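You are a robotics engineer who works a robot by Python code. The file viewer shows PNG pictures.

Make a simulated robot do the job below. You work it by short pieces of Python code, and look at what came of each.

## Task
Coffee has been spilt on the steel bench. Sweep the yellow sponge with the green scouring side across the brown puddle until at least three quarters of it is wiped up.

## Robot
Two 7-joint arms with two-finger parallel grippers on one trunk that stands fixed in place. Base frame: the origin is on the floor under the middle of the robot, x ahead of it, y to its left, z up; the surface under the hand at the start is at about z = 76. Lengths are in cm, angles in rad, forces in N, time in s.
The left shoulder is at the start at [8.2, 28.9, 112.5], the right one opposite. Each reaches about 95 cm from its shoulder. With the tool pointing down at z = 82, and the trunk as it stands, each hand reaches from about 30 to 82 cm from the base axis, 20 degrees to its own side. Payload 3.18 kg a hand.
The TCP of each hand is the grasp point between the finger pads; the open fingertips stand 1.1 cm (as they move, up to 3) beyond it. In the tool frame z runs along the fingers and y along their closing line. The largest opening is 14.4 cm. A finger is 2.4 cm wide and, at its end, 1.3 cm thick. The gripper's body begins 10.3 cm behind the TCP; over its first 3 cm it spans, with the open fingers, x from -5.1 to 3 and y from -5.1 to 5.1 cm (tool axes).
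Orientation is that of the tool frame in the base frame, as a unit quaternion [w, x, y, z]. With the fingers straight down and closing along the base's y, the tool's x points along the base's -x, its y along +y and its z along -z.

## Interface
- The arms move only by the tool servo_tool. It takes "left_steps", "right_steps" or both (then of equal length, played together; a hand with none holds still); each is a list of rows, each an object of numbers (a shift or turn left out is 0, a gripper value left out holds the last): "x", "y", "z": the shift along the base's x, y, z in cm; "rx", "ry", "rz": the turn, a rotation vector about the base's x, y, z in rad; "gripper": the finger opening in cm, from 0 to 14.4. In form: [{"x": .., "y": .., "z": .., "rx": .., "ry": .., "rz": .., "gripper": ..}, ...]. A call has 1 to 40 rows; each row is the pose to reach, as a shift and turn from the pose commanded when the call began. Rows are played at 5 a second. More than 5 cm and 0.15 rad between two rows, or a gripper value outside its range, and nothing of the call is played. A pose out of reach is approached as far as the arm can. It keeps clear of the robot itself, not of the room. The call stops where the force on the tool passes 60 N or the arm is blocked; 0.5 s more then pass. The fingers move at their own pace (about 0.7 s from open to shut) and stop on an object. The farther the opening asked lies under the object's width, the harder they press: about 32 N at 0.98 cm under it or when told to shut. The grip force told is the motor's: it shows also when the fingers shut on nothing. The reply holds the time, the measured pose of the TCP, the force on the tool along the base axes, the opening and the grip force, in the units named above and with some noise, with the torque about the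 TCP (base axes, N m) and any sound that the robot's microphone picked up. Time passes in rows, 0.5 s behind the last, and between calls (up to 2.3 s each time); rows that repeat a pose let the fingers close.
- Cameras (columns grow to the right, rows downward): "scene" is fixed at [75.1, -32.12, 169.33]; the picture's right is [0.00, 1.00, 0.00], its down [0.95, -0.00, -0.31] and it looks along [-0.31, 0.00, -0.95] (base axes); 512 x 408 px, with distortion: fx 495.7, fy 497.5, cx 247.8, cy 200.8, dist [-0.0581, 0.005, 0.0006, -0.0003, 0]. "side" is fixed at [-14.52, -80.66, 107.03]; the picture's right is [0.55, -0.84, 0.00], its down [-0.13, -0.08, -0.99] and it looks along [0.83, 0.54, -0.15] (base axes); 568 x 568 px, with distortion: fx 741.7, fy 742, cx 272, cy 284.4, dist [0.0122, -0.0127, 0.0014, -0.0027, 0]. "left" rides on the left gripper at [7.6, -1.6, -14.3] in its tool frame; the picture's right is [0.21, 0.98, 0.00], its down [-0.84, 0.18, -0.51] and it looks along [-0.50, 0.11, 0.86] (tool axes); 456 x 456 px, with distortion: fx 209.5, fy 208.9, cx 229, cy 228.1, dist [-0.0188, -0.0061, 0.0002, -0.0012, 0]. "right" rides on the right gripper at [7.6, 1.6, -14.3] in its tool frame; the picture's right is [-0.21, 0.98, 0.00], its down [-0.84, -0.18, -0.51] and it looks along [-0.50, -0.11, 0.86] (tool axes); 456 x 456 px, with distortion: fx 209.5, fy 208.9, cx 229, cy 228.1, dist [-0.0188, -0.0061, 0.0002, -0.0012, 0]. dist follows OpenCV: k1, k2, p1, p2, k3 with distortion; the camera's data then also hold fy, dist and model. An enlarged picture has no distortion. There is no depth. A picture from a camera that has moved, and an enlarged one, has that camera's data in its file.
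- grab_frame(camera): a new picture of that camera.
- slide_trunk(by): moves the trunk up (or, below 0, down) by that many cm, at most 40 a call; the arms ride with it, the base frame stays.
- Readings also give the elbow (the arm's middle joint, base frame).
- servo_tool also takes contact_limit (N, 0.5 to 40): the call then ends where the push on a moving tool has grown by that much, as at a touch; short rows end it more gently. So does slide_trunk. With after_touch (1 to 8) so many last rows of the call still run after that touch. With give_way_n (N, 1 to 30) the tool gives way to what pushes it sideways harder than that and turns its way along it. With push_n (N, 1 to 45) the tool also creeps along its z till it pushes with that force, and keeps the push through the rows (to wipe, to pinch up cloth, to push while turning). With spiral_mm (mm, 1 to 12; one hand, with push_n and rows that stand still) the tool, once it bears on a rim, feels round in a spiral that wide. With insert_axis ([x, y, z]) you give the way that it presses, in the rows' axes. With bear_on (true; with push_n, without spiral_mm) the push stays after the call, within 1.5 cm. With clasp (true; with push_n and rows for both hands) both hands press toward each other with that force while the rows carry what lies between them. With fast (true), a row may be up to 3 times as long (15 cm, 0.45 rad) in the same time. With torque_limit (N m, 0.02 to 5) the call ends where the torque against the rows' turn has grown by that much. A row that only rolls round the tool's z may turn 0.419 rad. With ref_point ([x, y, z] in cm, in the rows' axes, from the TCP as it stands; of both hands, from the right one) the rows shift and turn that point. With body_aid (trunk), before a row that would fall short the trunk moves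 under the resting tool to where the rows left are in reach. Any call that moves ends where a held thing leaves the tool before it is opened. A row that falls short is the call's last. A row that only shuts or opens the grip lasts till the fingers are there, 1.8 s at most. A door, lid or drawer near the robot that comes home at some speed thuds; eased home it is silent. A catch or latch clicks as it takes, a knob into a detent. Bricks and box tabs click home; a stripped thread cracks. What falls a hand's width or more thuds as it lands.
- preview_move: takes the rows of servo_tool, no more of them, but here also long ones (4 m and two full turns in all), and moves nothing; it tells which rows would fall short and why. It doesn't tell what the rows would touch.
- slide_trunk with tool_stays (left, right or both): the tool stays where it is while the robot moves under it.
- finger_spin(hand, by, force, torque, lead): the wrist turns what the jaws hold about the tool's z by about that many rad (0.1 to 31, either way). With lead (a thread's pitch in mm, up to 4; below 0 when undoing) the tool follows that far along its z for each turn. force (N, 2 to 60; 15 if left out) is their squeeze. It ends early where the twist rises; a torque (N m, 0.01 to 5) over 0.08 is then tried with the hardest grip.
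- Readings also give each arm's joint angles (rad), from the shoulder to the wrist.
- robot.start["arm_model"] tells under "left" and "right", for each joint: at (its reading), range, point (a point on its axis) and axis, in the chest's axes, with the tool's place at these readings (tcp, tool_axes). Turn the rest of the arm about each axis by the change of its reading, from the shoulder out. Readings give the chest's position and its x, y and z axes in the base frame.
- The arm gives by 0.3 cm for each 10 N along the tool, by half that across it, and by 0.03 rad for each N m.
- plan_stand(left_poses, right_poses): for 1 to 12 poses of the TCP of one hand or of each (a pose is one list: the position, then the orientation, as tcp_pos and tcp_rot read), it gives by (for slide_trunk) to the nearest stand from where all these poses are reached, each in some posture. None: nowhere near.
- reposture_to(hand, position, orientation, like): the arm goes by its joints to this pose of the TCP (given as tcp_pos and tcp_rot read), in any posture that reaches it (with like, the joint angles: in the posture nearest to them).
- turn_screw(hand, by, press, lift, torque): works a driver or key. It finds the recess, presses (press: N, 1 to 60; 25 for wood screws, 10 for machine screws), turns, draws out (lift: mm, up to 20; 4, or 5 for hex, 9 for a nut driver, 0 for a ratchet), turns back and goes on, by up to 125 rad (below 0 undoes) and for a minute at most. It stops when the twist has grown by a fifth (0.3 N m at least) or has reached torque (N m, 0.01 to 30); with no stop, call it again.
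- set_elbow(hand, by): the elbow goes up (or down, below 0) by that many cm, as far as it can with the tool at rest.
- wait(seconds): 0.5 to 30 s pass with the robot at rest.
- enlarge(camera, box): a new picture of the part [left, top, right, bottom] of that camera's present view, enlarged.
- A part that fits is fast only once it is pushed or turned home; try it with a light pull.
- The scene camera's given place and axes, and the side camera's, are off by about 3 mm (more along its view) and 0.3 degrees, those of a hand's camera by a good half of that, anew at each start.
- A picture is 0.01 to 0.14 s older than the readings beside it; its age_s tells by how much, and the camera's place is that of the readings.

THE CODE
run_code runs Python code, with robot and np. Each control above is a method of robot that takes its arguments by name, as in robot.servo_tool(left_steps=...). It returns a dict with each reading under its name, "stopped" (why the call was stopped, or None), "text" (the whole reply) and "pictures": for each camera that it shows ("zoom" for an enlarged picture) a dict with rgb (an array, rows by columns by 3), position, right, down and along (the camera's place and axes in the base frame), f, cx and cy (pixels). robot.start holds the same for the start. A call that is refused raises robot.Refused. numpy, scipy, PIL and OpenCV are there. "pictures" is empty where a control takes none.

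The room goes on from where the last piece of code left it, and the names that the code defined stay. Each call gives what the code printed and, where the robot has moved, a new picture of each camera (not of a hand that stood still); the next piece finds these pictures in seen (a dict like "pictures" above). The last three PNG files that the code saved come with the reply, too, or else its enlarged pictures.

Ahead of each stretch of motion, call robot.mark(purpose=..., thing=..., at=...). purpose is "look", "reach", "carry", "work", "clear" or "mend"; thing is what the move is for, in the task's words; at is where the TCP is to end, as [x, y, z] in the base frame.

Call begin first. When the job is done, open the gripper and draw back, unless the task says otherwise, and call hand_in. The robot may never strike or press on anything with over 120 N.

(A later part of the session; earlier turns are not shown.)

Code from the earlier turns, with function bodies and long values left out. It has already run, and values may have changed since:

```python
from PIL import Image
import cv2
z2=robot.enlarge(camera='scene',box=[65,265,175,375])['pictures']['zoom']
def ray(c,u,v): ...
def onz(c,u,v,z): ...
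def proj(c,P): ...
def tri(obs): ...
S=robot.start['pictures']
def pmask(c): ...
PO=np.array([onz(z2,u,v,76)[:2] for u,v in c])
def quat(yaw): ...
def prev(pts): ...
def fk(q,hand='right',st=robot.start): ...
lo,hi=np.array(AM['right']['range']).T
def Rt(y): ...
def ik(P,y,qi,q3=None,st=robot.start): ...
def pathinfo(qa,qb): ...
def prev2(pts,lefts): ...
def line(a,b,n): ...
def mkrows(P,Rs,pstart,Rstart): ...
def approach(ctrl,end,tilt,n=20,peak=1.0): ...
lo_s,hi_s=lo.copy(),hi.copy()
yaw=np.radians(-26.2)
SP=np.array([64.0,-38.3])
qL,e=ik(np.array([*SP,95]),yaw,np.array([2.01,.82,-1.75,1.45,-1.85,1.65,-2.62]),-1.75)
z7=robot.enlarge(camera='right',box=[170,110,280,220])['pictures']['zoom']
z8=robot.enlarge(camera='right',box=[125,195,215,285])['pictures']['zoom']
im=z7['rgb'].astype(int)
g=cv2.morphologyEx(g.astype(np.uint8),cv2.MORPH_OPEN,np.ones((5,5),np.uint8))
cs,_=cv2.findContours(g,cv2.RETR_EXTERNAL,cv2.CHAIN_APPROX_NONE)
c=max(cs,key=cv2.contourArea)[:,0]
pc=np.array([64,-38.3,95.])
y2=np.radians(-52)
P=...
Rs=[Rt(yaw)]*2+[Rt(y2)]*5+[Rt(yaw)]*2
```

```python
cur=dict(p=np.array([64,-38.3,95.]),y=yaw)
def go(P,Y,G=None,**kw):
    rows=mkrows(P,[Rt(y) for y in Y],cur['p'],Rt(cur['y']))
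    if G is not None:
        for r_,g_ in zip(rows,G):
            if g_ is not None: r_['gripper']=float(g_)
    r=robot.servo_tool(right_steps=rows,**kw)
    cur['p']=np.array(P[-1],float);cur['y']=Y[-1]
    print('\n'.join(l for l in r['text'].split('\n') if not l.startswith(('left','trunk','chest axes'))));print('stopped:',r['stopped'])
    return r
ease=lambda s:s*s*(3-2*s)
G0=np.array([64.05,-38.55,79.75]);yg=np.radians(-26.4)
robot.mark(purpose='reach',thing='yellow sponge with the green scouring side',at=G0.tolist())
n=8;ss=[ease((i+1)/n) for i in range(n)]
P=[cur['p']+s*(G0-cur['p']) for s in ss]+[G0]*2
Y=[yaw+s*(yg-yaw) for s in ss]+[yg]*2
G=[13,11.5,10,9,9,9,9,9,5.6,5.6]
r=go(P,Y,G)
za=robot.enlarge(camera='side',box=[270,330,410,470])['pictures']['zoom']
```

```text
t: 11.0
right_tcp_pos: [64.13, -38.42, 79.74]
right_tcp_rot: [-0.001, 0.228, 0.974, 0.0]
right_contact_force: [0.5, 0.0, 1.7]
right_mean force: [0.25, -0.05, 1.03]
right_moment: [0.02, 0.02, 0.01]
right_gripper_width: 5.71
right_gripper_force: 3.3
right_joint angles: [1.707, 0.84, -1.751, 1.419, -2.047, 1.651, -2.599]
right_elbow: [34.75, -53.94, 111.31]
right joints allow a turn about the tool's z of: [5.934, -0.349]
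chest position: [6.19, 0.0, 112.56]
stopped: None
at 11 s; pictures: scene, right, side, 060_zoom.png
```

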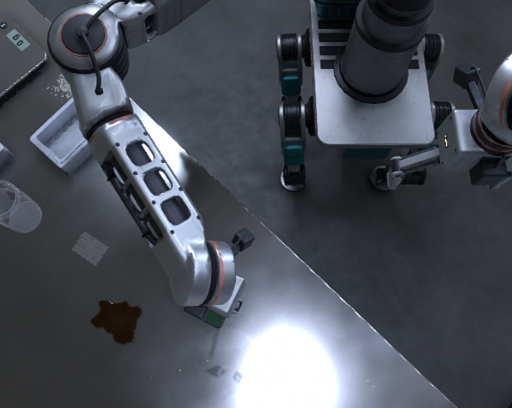

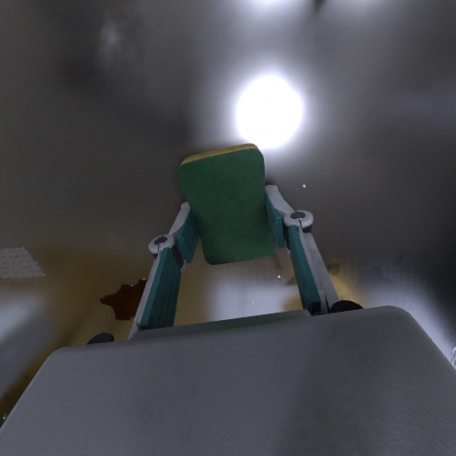

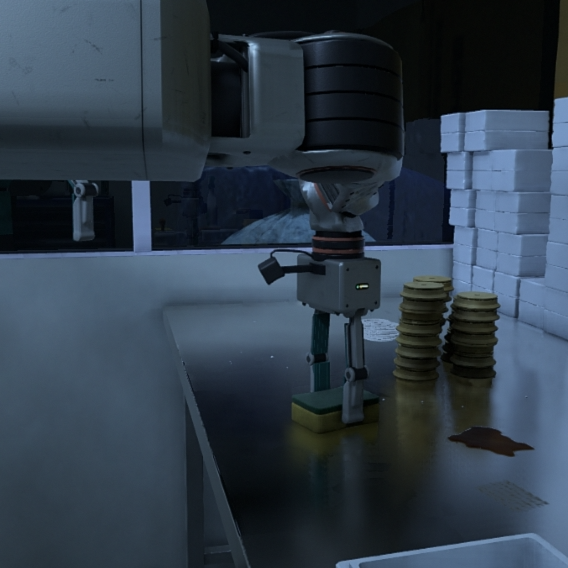

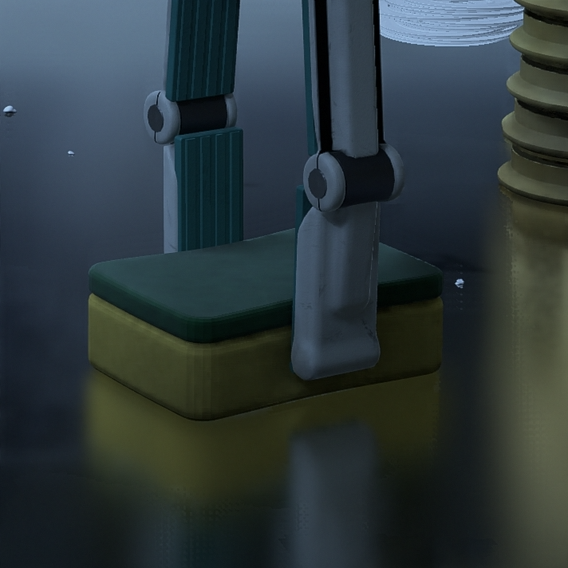

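```python
PC=np.array([68.1,-56.5]);dv=np.array([-0.42,-0.907]);y2=np.radians(-52)
# simulate coverage
def cover(a,b,yy,L=9.2,W=5.4):
    e=np.array([np.cos(yy),np.sin(yy)]);n_=np.array([-e[1],e[0]])
    pts=[c_+sx*L/2*e+sy*W/2*n_ for c_ in (a,b) for sx in(-1,1) for sy in(-1,1)]
    H=cv2.convexHull(np.array(pts,np.float32))
    f=lambda X:np.round((X-[55,-72])*20).astype(np.int32)
    A=np.zeros((700,700),np.uint8);B=A.copy()
    cv2.fillPoly(A,[f(PO+[0,-.35])],1);cv2.fillPoly(B,[f(H[:,0])],1);return (A&B).sum()/A.sum()
for off in (-.5,0,.5): print(off,cover(PC+[off,0]-7.5*dv,PC+[off,0]+7*dv,y2),cover(PC+[off,0]-7.5*dv,PC+[off,0]-7.49*dv,y2))
PC=np.array([68.2,-56.5]);A_=PC-7.5*dv;B_=PC+7*dv
robot.mark(purpose='carry',thing='yellow sponge with the green scouring side',at=[float(A_[0]),float(A_[1]),80.2])
n=10;P=[G0];Y=[yg];G=[4.3]
for i in range(1,n+1):
    t=i/n;s=ease(np.clip((t-.08)/.87,0,1))
    P.append(np.array([*(G0[:2]+s*(A_-G0[:2])),79.75+.45*t+2.5*np.sin(np.pi*t)]));Y.append(yg+s*(y2-yg));G.append(None)
r=go(P,Y,G)
za=robot.enlarge(camera='side',box=[390,335,550,495])['pictures']['zoom']
```

```text
-0.5 1.0 0.036036519871106336
0 1.0 0.023254564983888292
0.5 1.0 0.00870032223415682
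t: 14.3
right_tcp_pos: [71.32, -49.75, 80.37]
right_tcp_rot: [0.001, 0.436, 0.9, 0.0]
right_contact_force: [-0.5, 0.0, 0.3]
right_moment: [0.03, -0.01, 0.03]
right_gripper_width: 4.48
right_gripper_force: 7.1
right_joint angles: [1.681, 0.703, -1.735, 0.815, -1.977, 1.686, -2.646]
right_elbow: [38.01, -50.05, 110.84]
right joints allow a turn about the tool's z of: [5.934, -0.349]
chest position: [6.21, -0.01, 112.56]
stopped: None
at 14 s; pictures: scene, right, side, 063_zoom.png
```

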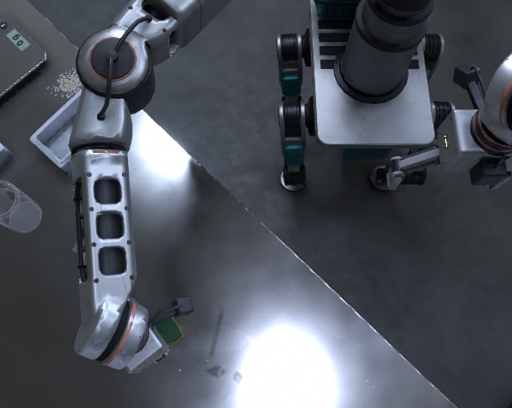

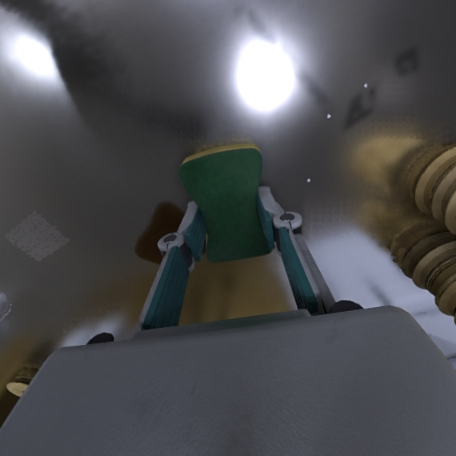

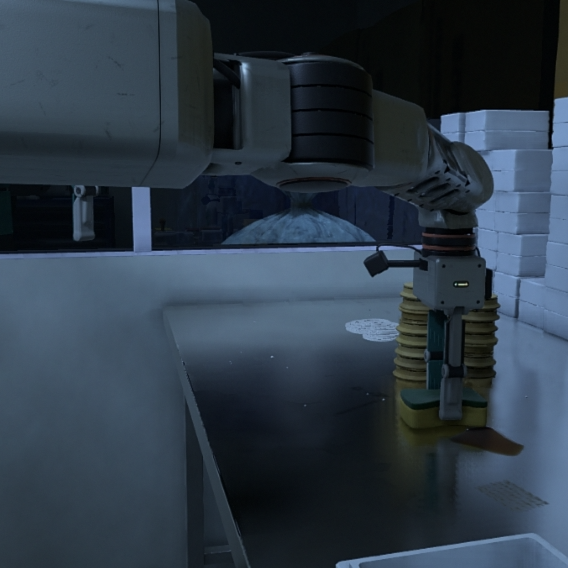

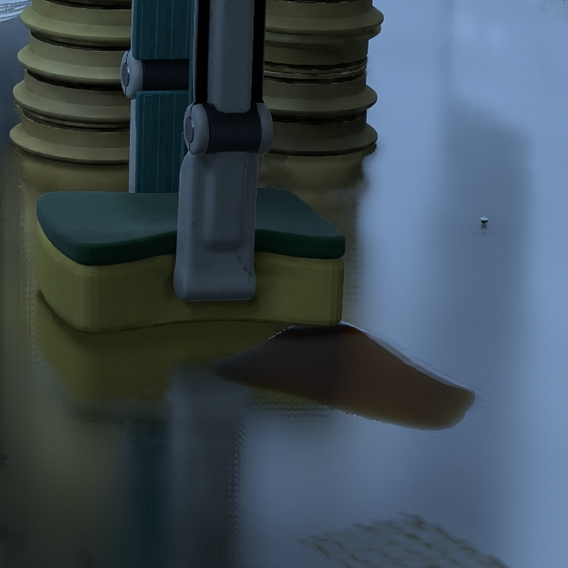

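```python
def ortho(c,x0=56,x1=82,y0=-72,y1=-42,z=75.8,s=18):
    xs=np.arange(x0,x1,1/s);ys=np.arange(y0,y1,1/s);X,Yy=np.meshgrid(xs,ys,indexing='ij')
    D=np.stack([X,Yy,np.full_like(X,z)],-1)-c['position']
    u=c['cx']+c['f']*(D@c['right'])/(D@c['along']);v=c['cy']+c['f']*(D@c['down'])/(D@c['along'])
    im=cv2.remap(c['rgb'],u.astype(np.float32),v.astype(np.float32),cv2.INTER_LINEAR)
    im=np.clip(im*1.6,0,255).astype(np.uint8)
    cv2.polylines(im,[np.round((PO[:,::-1]-[y0,x0])*s).astype(np.int32)],True,(255,0,0),1)
    return im
zb=robot.enlarge(camera='right',box=[90,150,240,300])['pictures']['zoom']
Image.fromarray(np.hstack([ortho(za),ortho(zb)])).save('o.png');Image.fromarray(zb['rgb']).save('zb.png')
```

```text
at 14 s; pictures: o.png, zb.png
```

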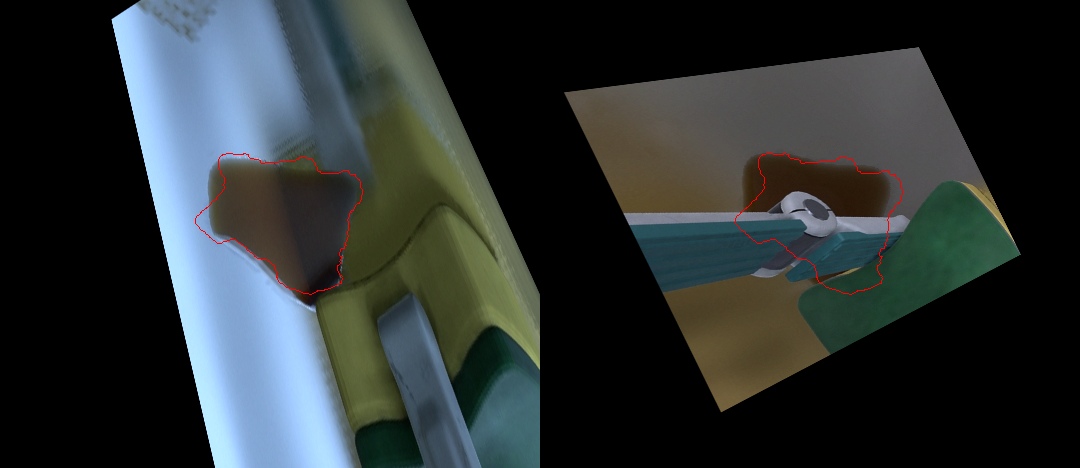

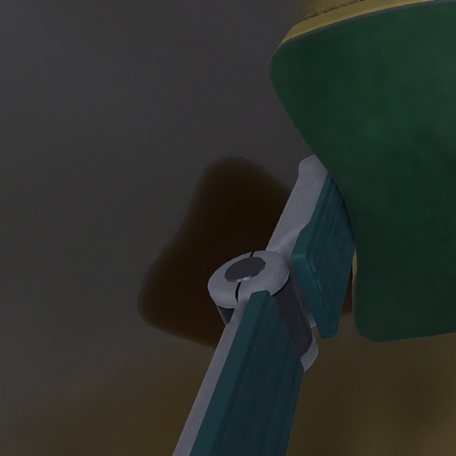

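```python
B_=PC+8*dv
robot.mark(purpose='work',thing='brown puddle, wiped with the yellow sponge',at=[float(B_[0]),float(B_[1]),79.6])
n=26
w=np.minimum(np.minimum(np.arange(1,n+1),np.arange(n,0,-1)),3);ss=np.cumsum(w)/w.sum()
P=[cur['p']]*3+[np.array([*(A_+s*(B_-A_)),cur['p'][2]]) for s in ss]
r=go(P,[y2]*len(P),push_n=5)
za=robot.enlarge(camera='side',box=[408,345,568,505])['pictures']['zoom']
zb=robot.enlarge(camera='right',box=[130,90,400,360])['pictures']['zoom']
Image.fromarray(np.hstack([ortho(za),ortho(zb)])).save('o.png');Image.fromarray(zb['rgb']).save('zb.png');Image.fromarray(za['rgb']).save('za.png')
```

```text
t: 20.6
right_tcp_pos: [64.81, -63.49, 79.59]
right_tcp_rot: [0.003, 0.435, 0.9, 0.001]
right_contact_force: [1.6, 1.6, 5.8]
right_moment: [0.09, -0.03, 0.01]
right_gripper_width: 4.53
right_gripper_force: 7.0
right_joint angles: [1.667, 0.934, -1.745, 0.812, -1.939, 1.653, -2.868]
right_elbow: [32.11, -56.25, 110.45]
right joints allow a turn about the tool's z of: [5.934, 0.0]
chest position: [6.17, 0.03, 112.56]
stopped: None
at 21 s; pictures: scene, right, side, o.png, zb.png, za.png
```

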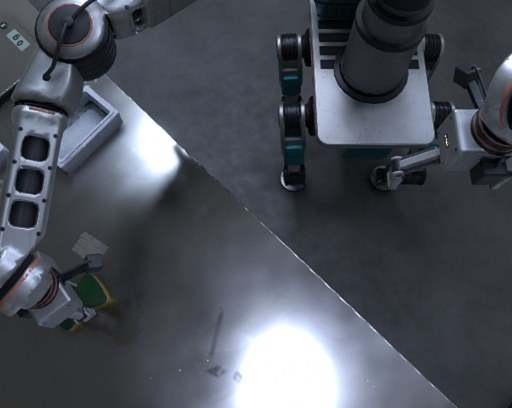

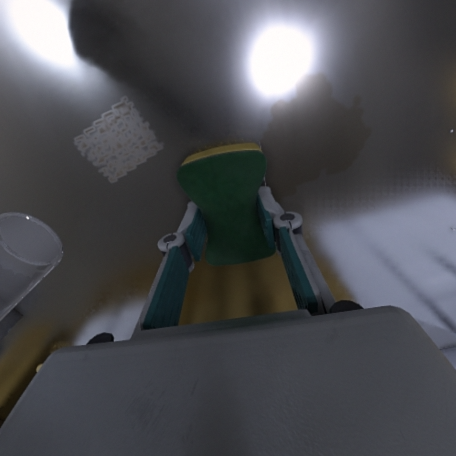

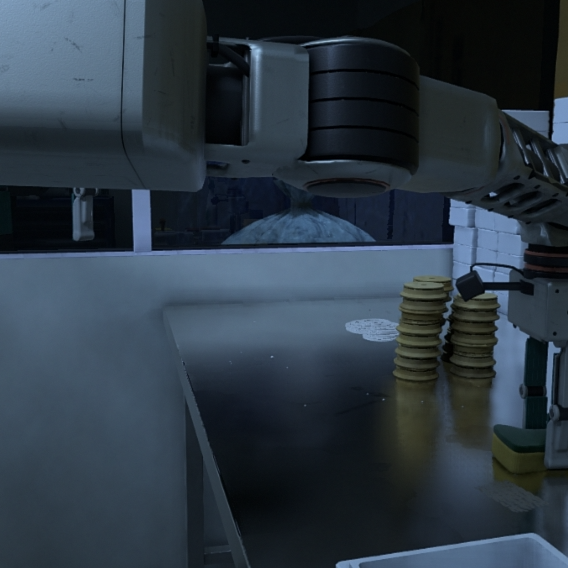

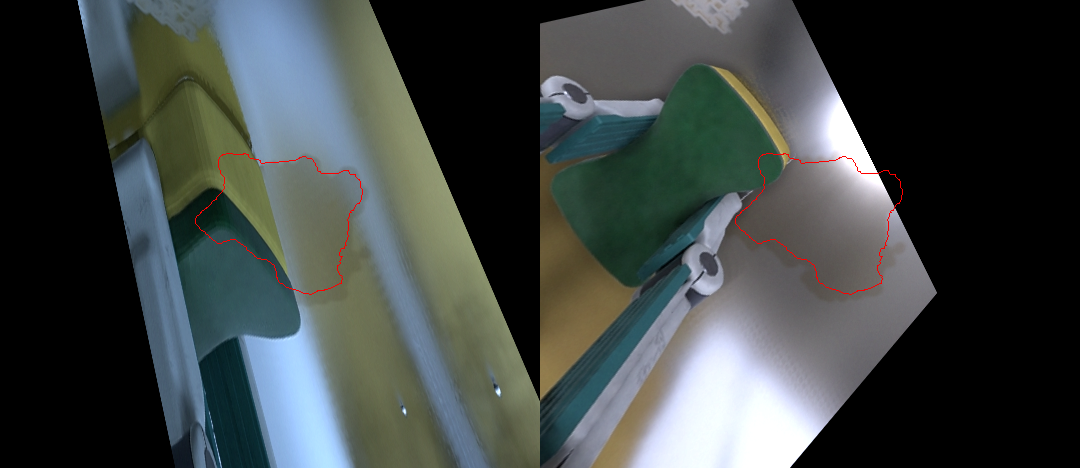

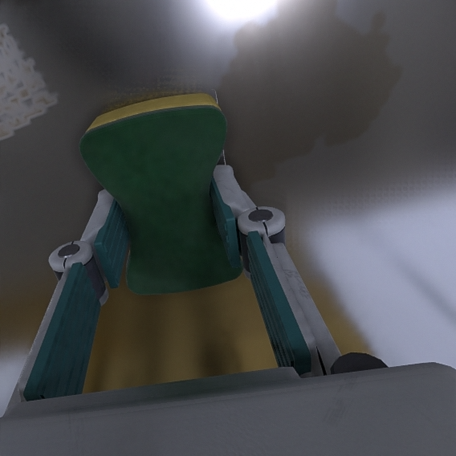

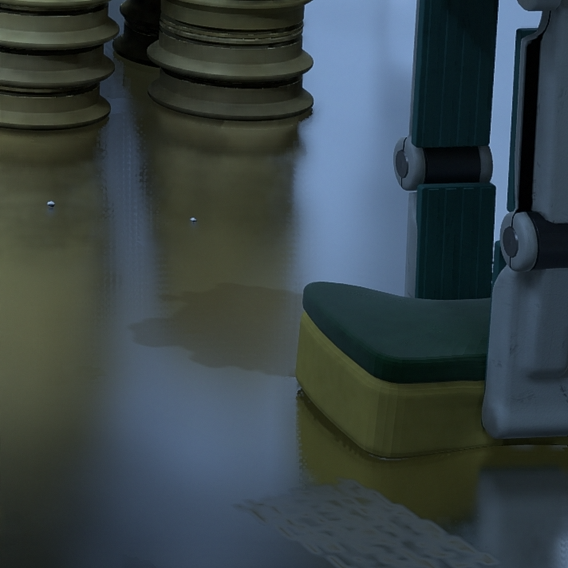

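```python
zc=robot.enlarge(camera='scene',box=[35,255,165,365])['pictures']['zoom']
zd=robot.enlarge(camera='right',box=[140,120,310,290])['pictures']['zoom']
br=lambda c,k=1.8:Image.fromarray(np.clip(c['rgb']*k,0,255).astype(np.uint8))
br(zc).resize((1024,820)).save('zc.png');br(zd).resize((912,912)).save('zd.png')
```

```text
at 21 s; pictures: zc.png, zd.png
```

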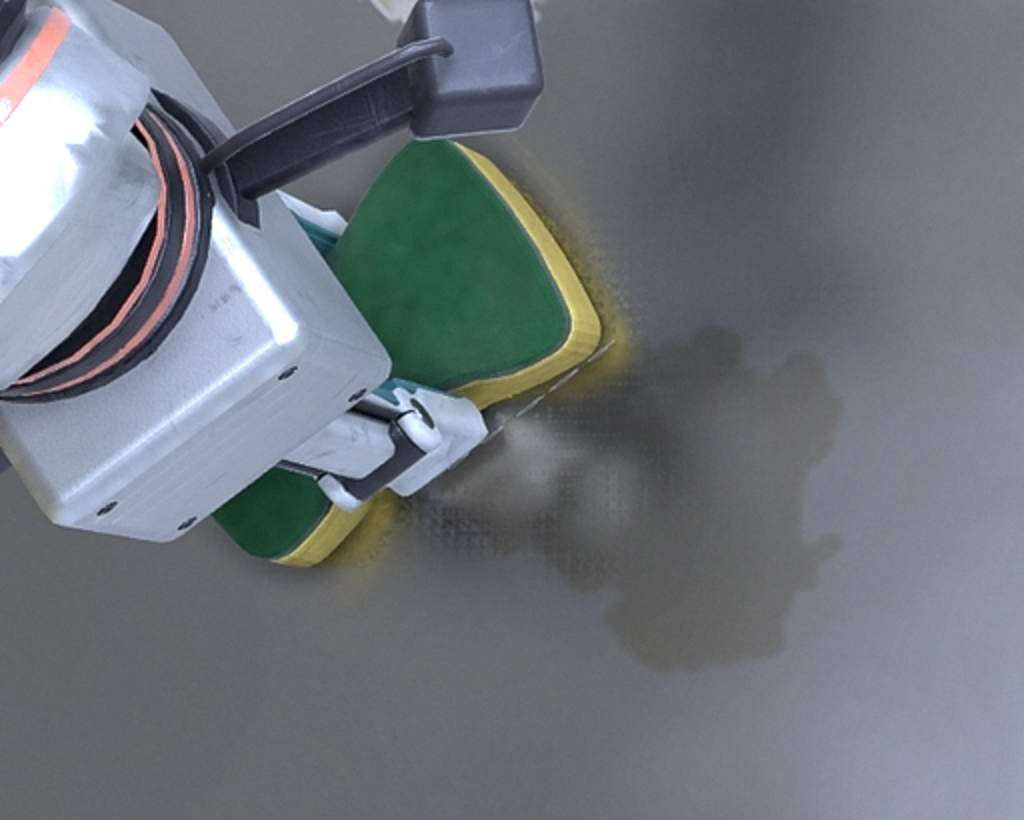

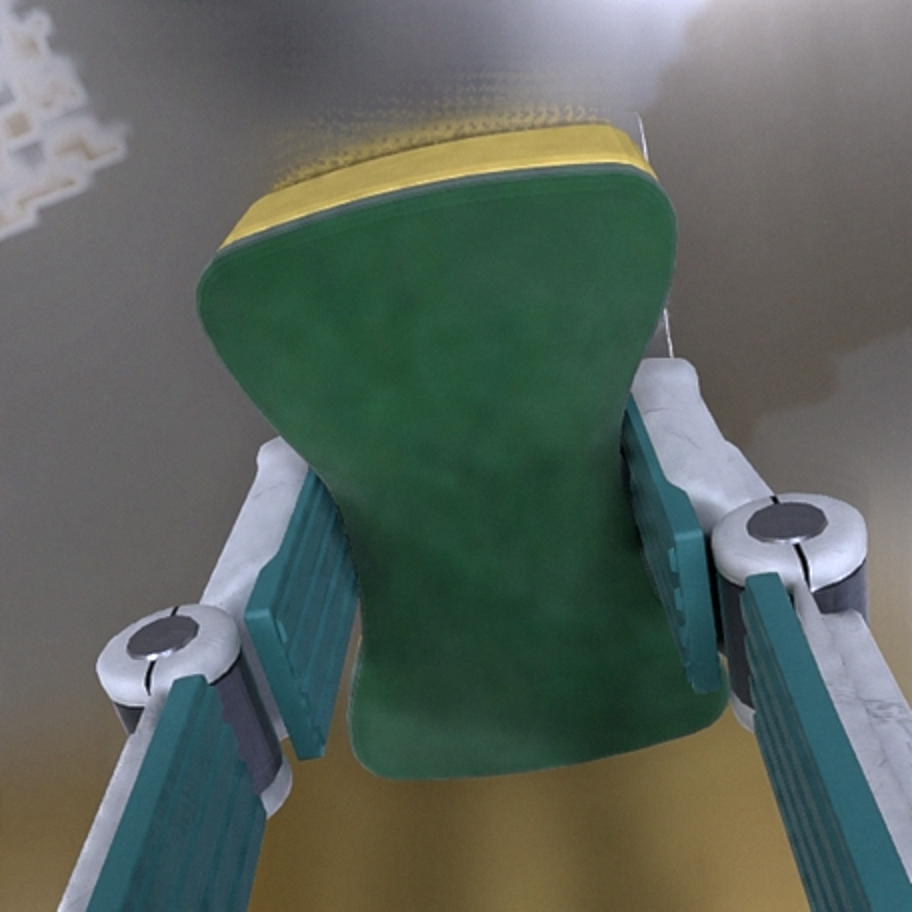

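```python
A2=PC-8*dv+np.array([0.1,0])
robot.mark(purpose='work',thing='brown puddle, wiped with the yellow sponge',at=[float(A2[0]),float(A2[1]),79.6])
cur['p'][2]=79.45
P=[np.array([*(B_+s*(A2-B_)),cur['p'][2]]) for s in ss]
r=go(P,[y2]*len(P),push_n=5)
za=robot.enlarge(camera='side',box=[408,345,568,505])['pictures']['zoom']
zb=robot.enlarge(camera='right',box=[40,130,260,350])['pictures']['zoom']
Image.fromarray(np.hstack([ortho(za),ortho(zb)])).save('o.png');br(zb).save('zb.png');br(za,1.4).save('za.png')
```

```text
t: 26.4
right_tcp_pos: [71.54, -49.37, 79.57]
right_tcp_rot: [0.002, 0.437, 0.9, -0.001]
right_contact_force: [-1.2, -2.3, 4.4]
right_moment: [-0.05, 0.06, 0.02]
right_gripper_width: 4.53
right_gripper_force: 7.2
right_joint angles: [1.67, 0.688, -1.74, 0.796, -1.967, 1.67, -2.637]
right_elbow: [38.28, -49.73, 110.3]
right joints allow a turn about the tool's z of: [5.934, -0.349]
chest position: [6.16, 0.0, 112.56]
stopped: None
at 26 s; pictures: scene, right, side, o.png, zb.png, za.png
```

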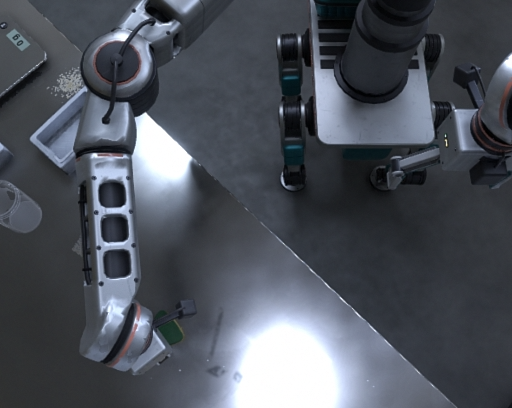

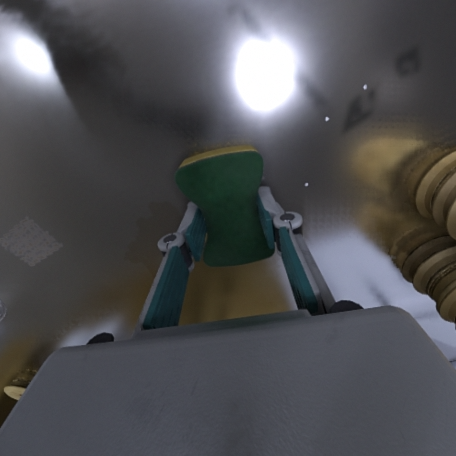

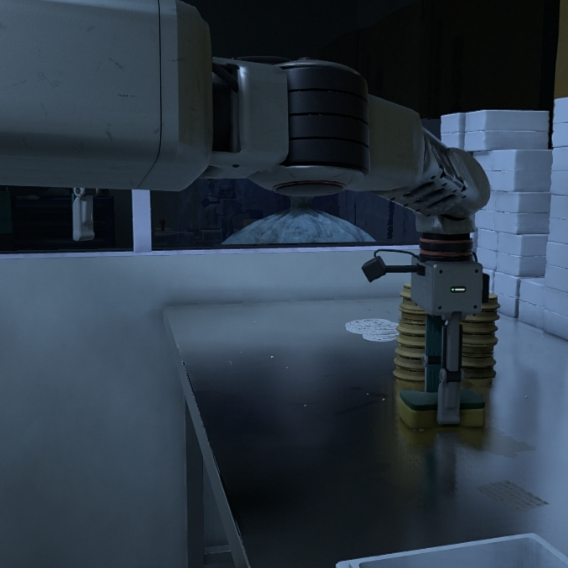

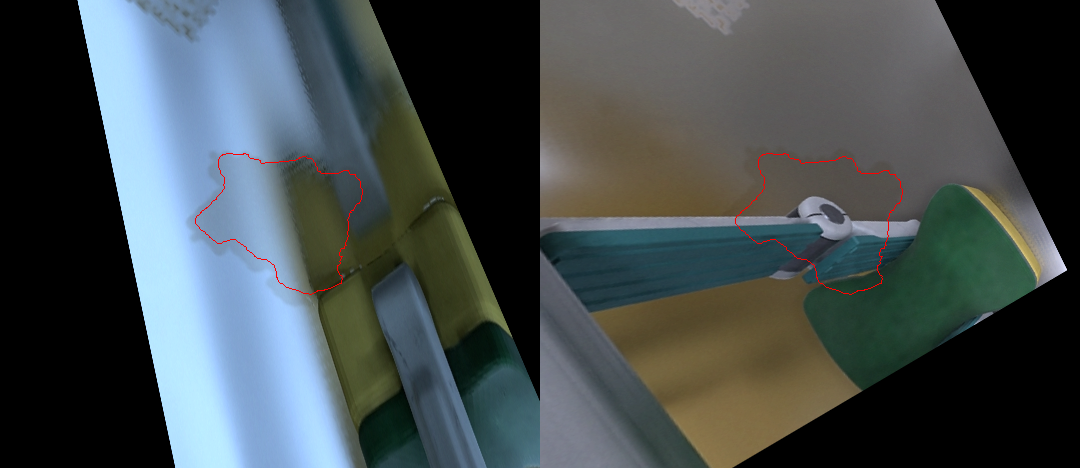

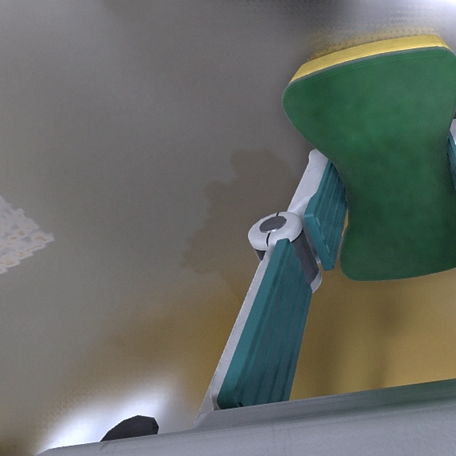

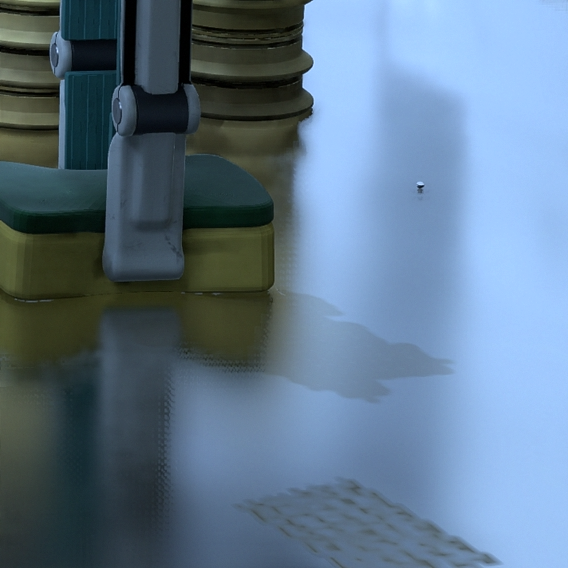

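```python
def pm(c,u,v,k=3): return c['rgb'][v-k:v+k+1,u-k:u+k+1].reshape(-1,3).mean(0)
print('orig scene',pm(z2,270,275)/pm(z2,270,305))
print('orig hand',pm(z8,250,150)/pm(z8,250,115))
print('pass1 scene',pm(zc,345,324)/pm(zc,345,342),pm(zc,385,300)/pm(zc,405,312))
print('pass2 hand',pm(zb,250,158)/pm(zb,250,142),pm(zb,215,192)/pm(zb,200,180),pm(zb,195,258)/pm(zb,176,255))
```

```text
orig scene [0.48 0.26 0.09]
orig hand [0.53 0.29 0.14]
pass1 scene [0.9  0.86 0.81] [0.88 0.84 0.79]
pass2 hand [0.94 0.92 0.86] [0.92 0.9  0.86] [0.96 0.92 0.87]
at 26 s; pictures: none, as the robot has not moved
```

```python
E=np.array([64.0,-38.55,79.65]);S0=cur['p'].copy()
robot.mark(purpose='carry',thing='yellow sponge with the green scouring side',at=E.tolist())
n=11;P=[];Y=[]
for i in range(1,n+1):
    t=i/n;s=ease(np.clip((t-.08)/.8,0,1))
    p=S0+s*(E-S0);p[2]+=2.5*np.sin(np.pi*t)**1.3 if i<n else 0
    P.append(p);Y.append(y2+s*(yg-y2))
r=go(P,Y)
zc=robot.enlarge(camera='scene',box=[45,255,205,383])['pictures']['zoom']
za=robot.enlarge(camera='side',box=[270,270,568,568])['pictures']['zoom']
br(zc).resize((1024,820)).save('zc.png');br(za,1.4).save('za.png')
```

```text
t: 29.0
right_tcp_pos: [64.06, -38.53, 79.78]
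right_tcp_rot: [0.0, 0.228, 0.974, 0.001]
right_contact_force: [-0.1, -0.8, 5.5]
right_moment: [0.01, 0.04, -0.01]
right_gripper_width: 4.53
right_gripper_force: 7.4
right_joint angles: [1.716, 0.845, -1.768, 1.426, -2.035, 1.634, -2.592]
right_elbow: [34.69, -53.9, 111.5]
right joints allow a turn about the tool's z of: [5.934, -0.349]
chest position: [6.17, 0.0, 112.57]
stopped: None
at 29 s; pictures: scene, right, side, zc.png, za.png
```

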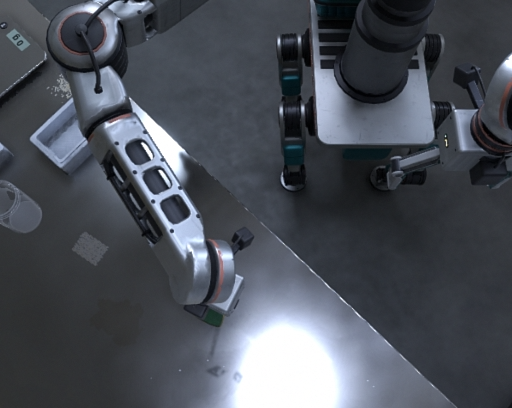

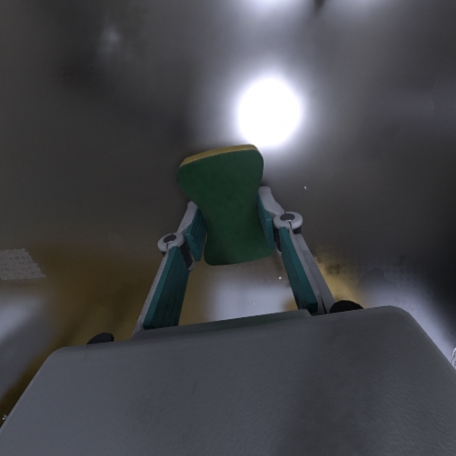

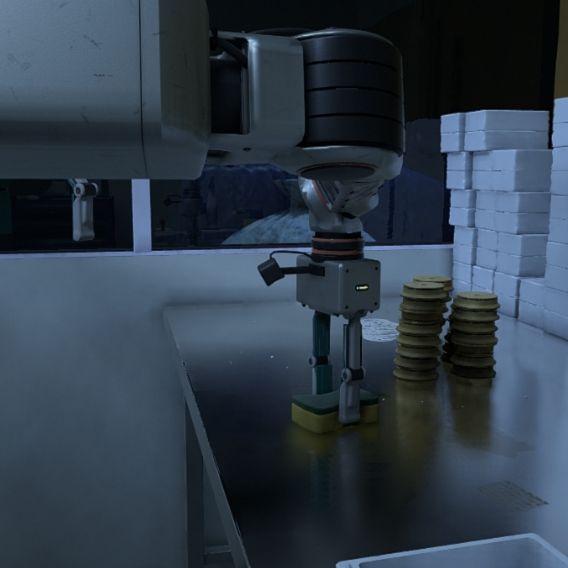

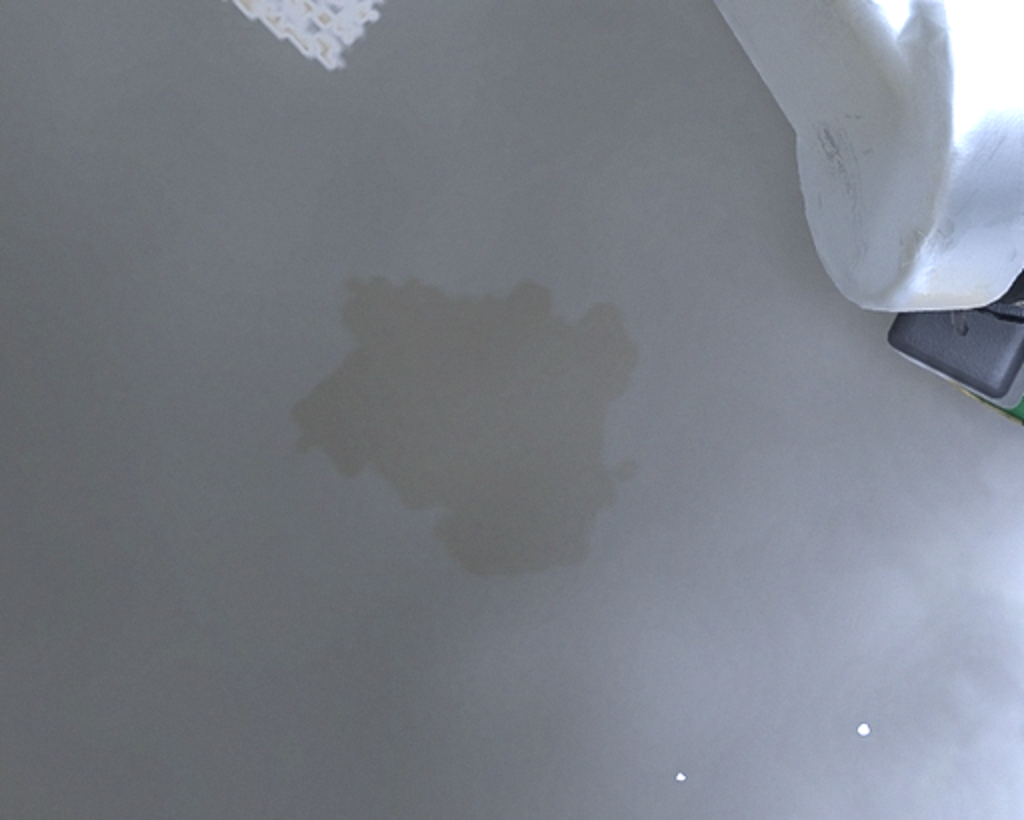

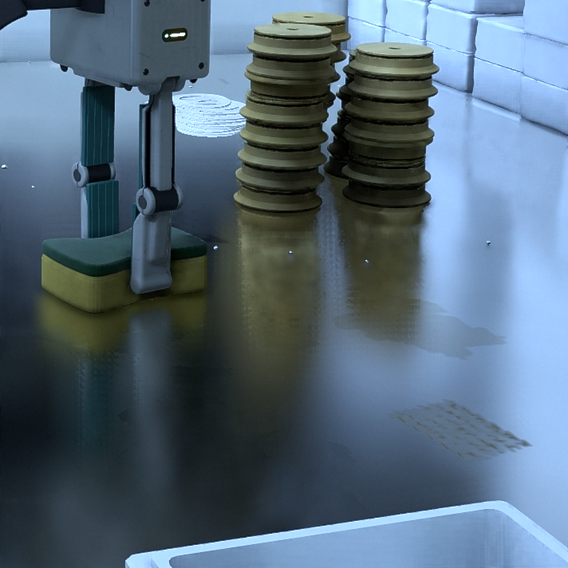

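```python
print('pass2 scene',pm(zc,250,280)/pm(zc,250,295),pm(zc,286,265)/pm(zc,302,270),pm(zc,265,150)/pm(zc,265,133),pm(zc,158,208)/pm(zc,138,205))
im=zc['rgb'].astype(float)[60:380,20:390]
print('coffee-coloured px',int((im[...,0]>1.3*im[...,2]).sum()),'before',int((z2['rgb'][...,0]>1.3*z2['rgb'][...,2].astype(float)).sum()*(zc['f']/z2['f'])**2))
```

```text
pass2 scene [0.94 0.92 0.88] [0.94 0.92 0.88] [0.95 0.93 0.89] [0.96 0.93 0.89]
coffee-coloured px 0 before 14226
at 29 s; pictures: none, as the robot has not moved
```

```python
U=E+np.array([-3,0,15.])
robot.mark(purpose='clear',thing='yellow sponge with the green scouring side',at=U.tolist())
n=7
P=[E]+[E+(U-E)*np.array([ease((i+1)/n)**2,1,ease((i+1)/n)]) for i in range(n)]
r=go(P,[yg]*len(P),[9.5,10.5,11.5,12.5,13.5,14.4,14.4,14.4])
za=robot.enlarge(camera='side',box=[270,270,568,568])['pictures']['zoom']
Image.fromarray(np.hstack([S['scene']['rgb'],robot.grab_frame(camera='scene')['pictures']['scene']['rgb']])).save('cmp.png');br(za,1.4).save('za.png')
```

```text
t: 32.6
right_tcp_pos: [60.97, -38.51, 94.6]
right_tcp_rot: [0.002, 0.227, 0.974, 0.002]
right_contact_force: [-0.6, -0.3, -0.1]
right_moment: [0.02, 0.0, -0.01]
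right_gripper_width: 14.41
right_gripper_force: 0.0
right_joint angles: [2.011, 0.92, -1.784, 1.569, -2.025, 1.929, -2.674]
right_elbow: [31.73, -56.01, 118.48]
right joints allow a turn about the tool's z of: [6.109, -0.349]
chest position: [6.2, -0.01, 112.56]
stopped: None
at 33 s; pictures: scene, right, side, cmp.png, za.png
```

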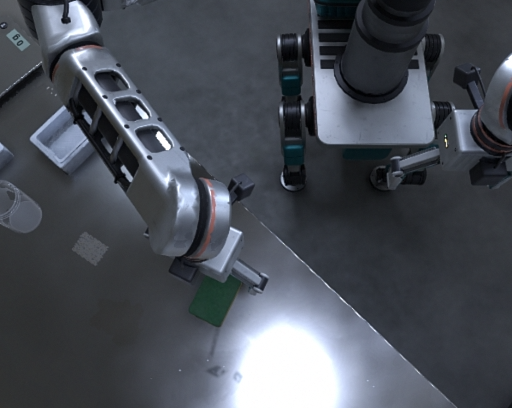

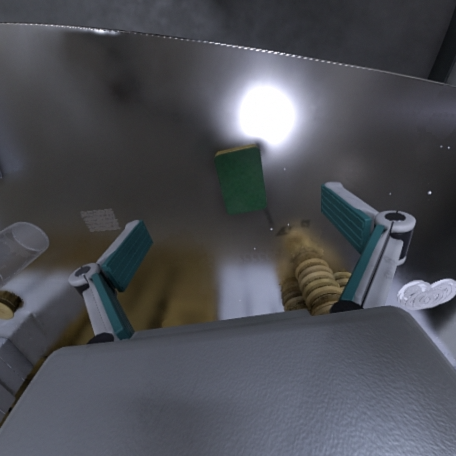

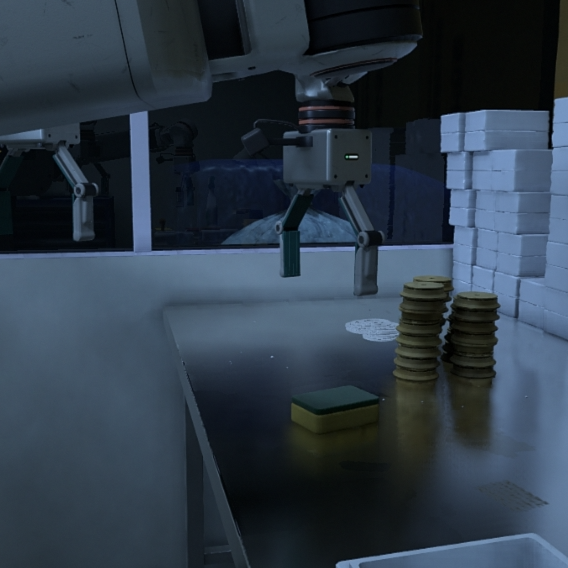

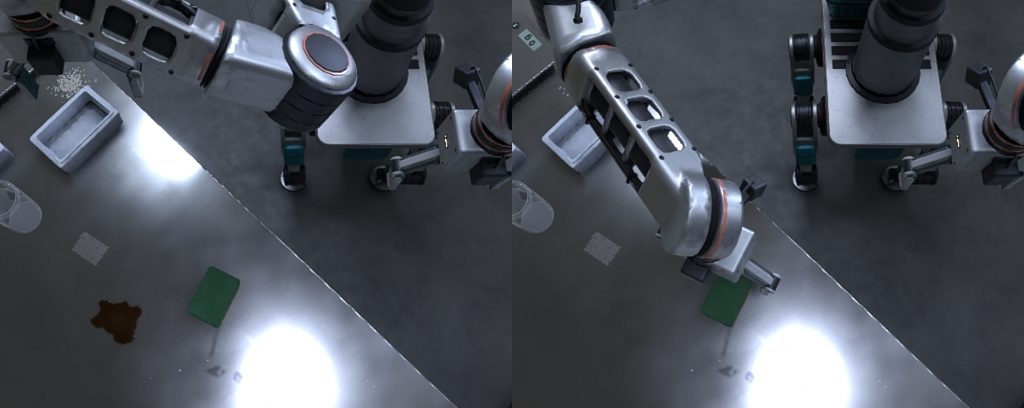

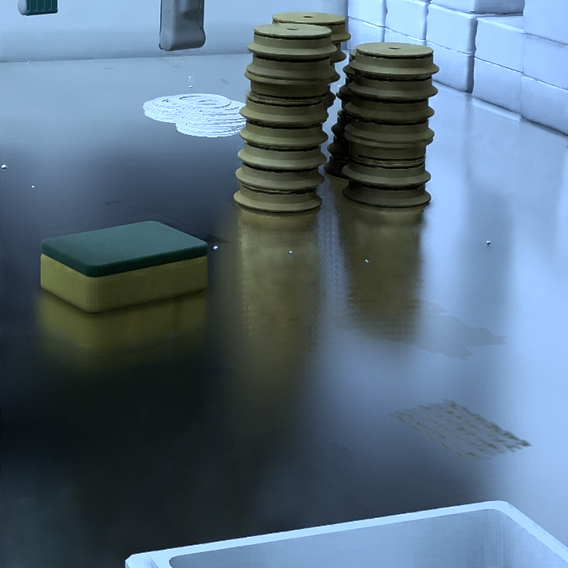

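Request:
hand_in()

```text
Handed in.
```

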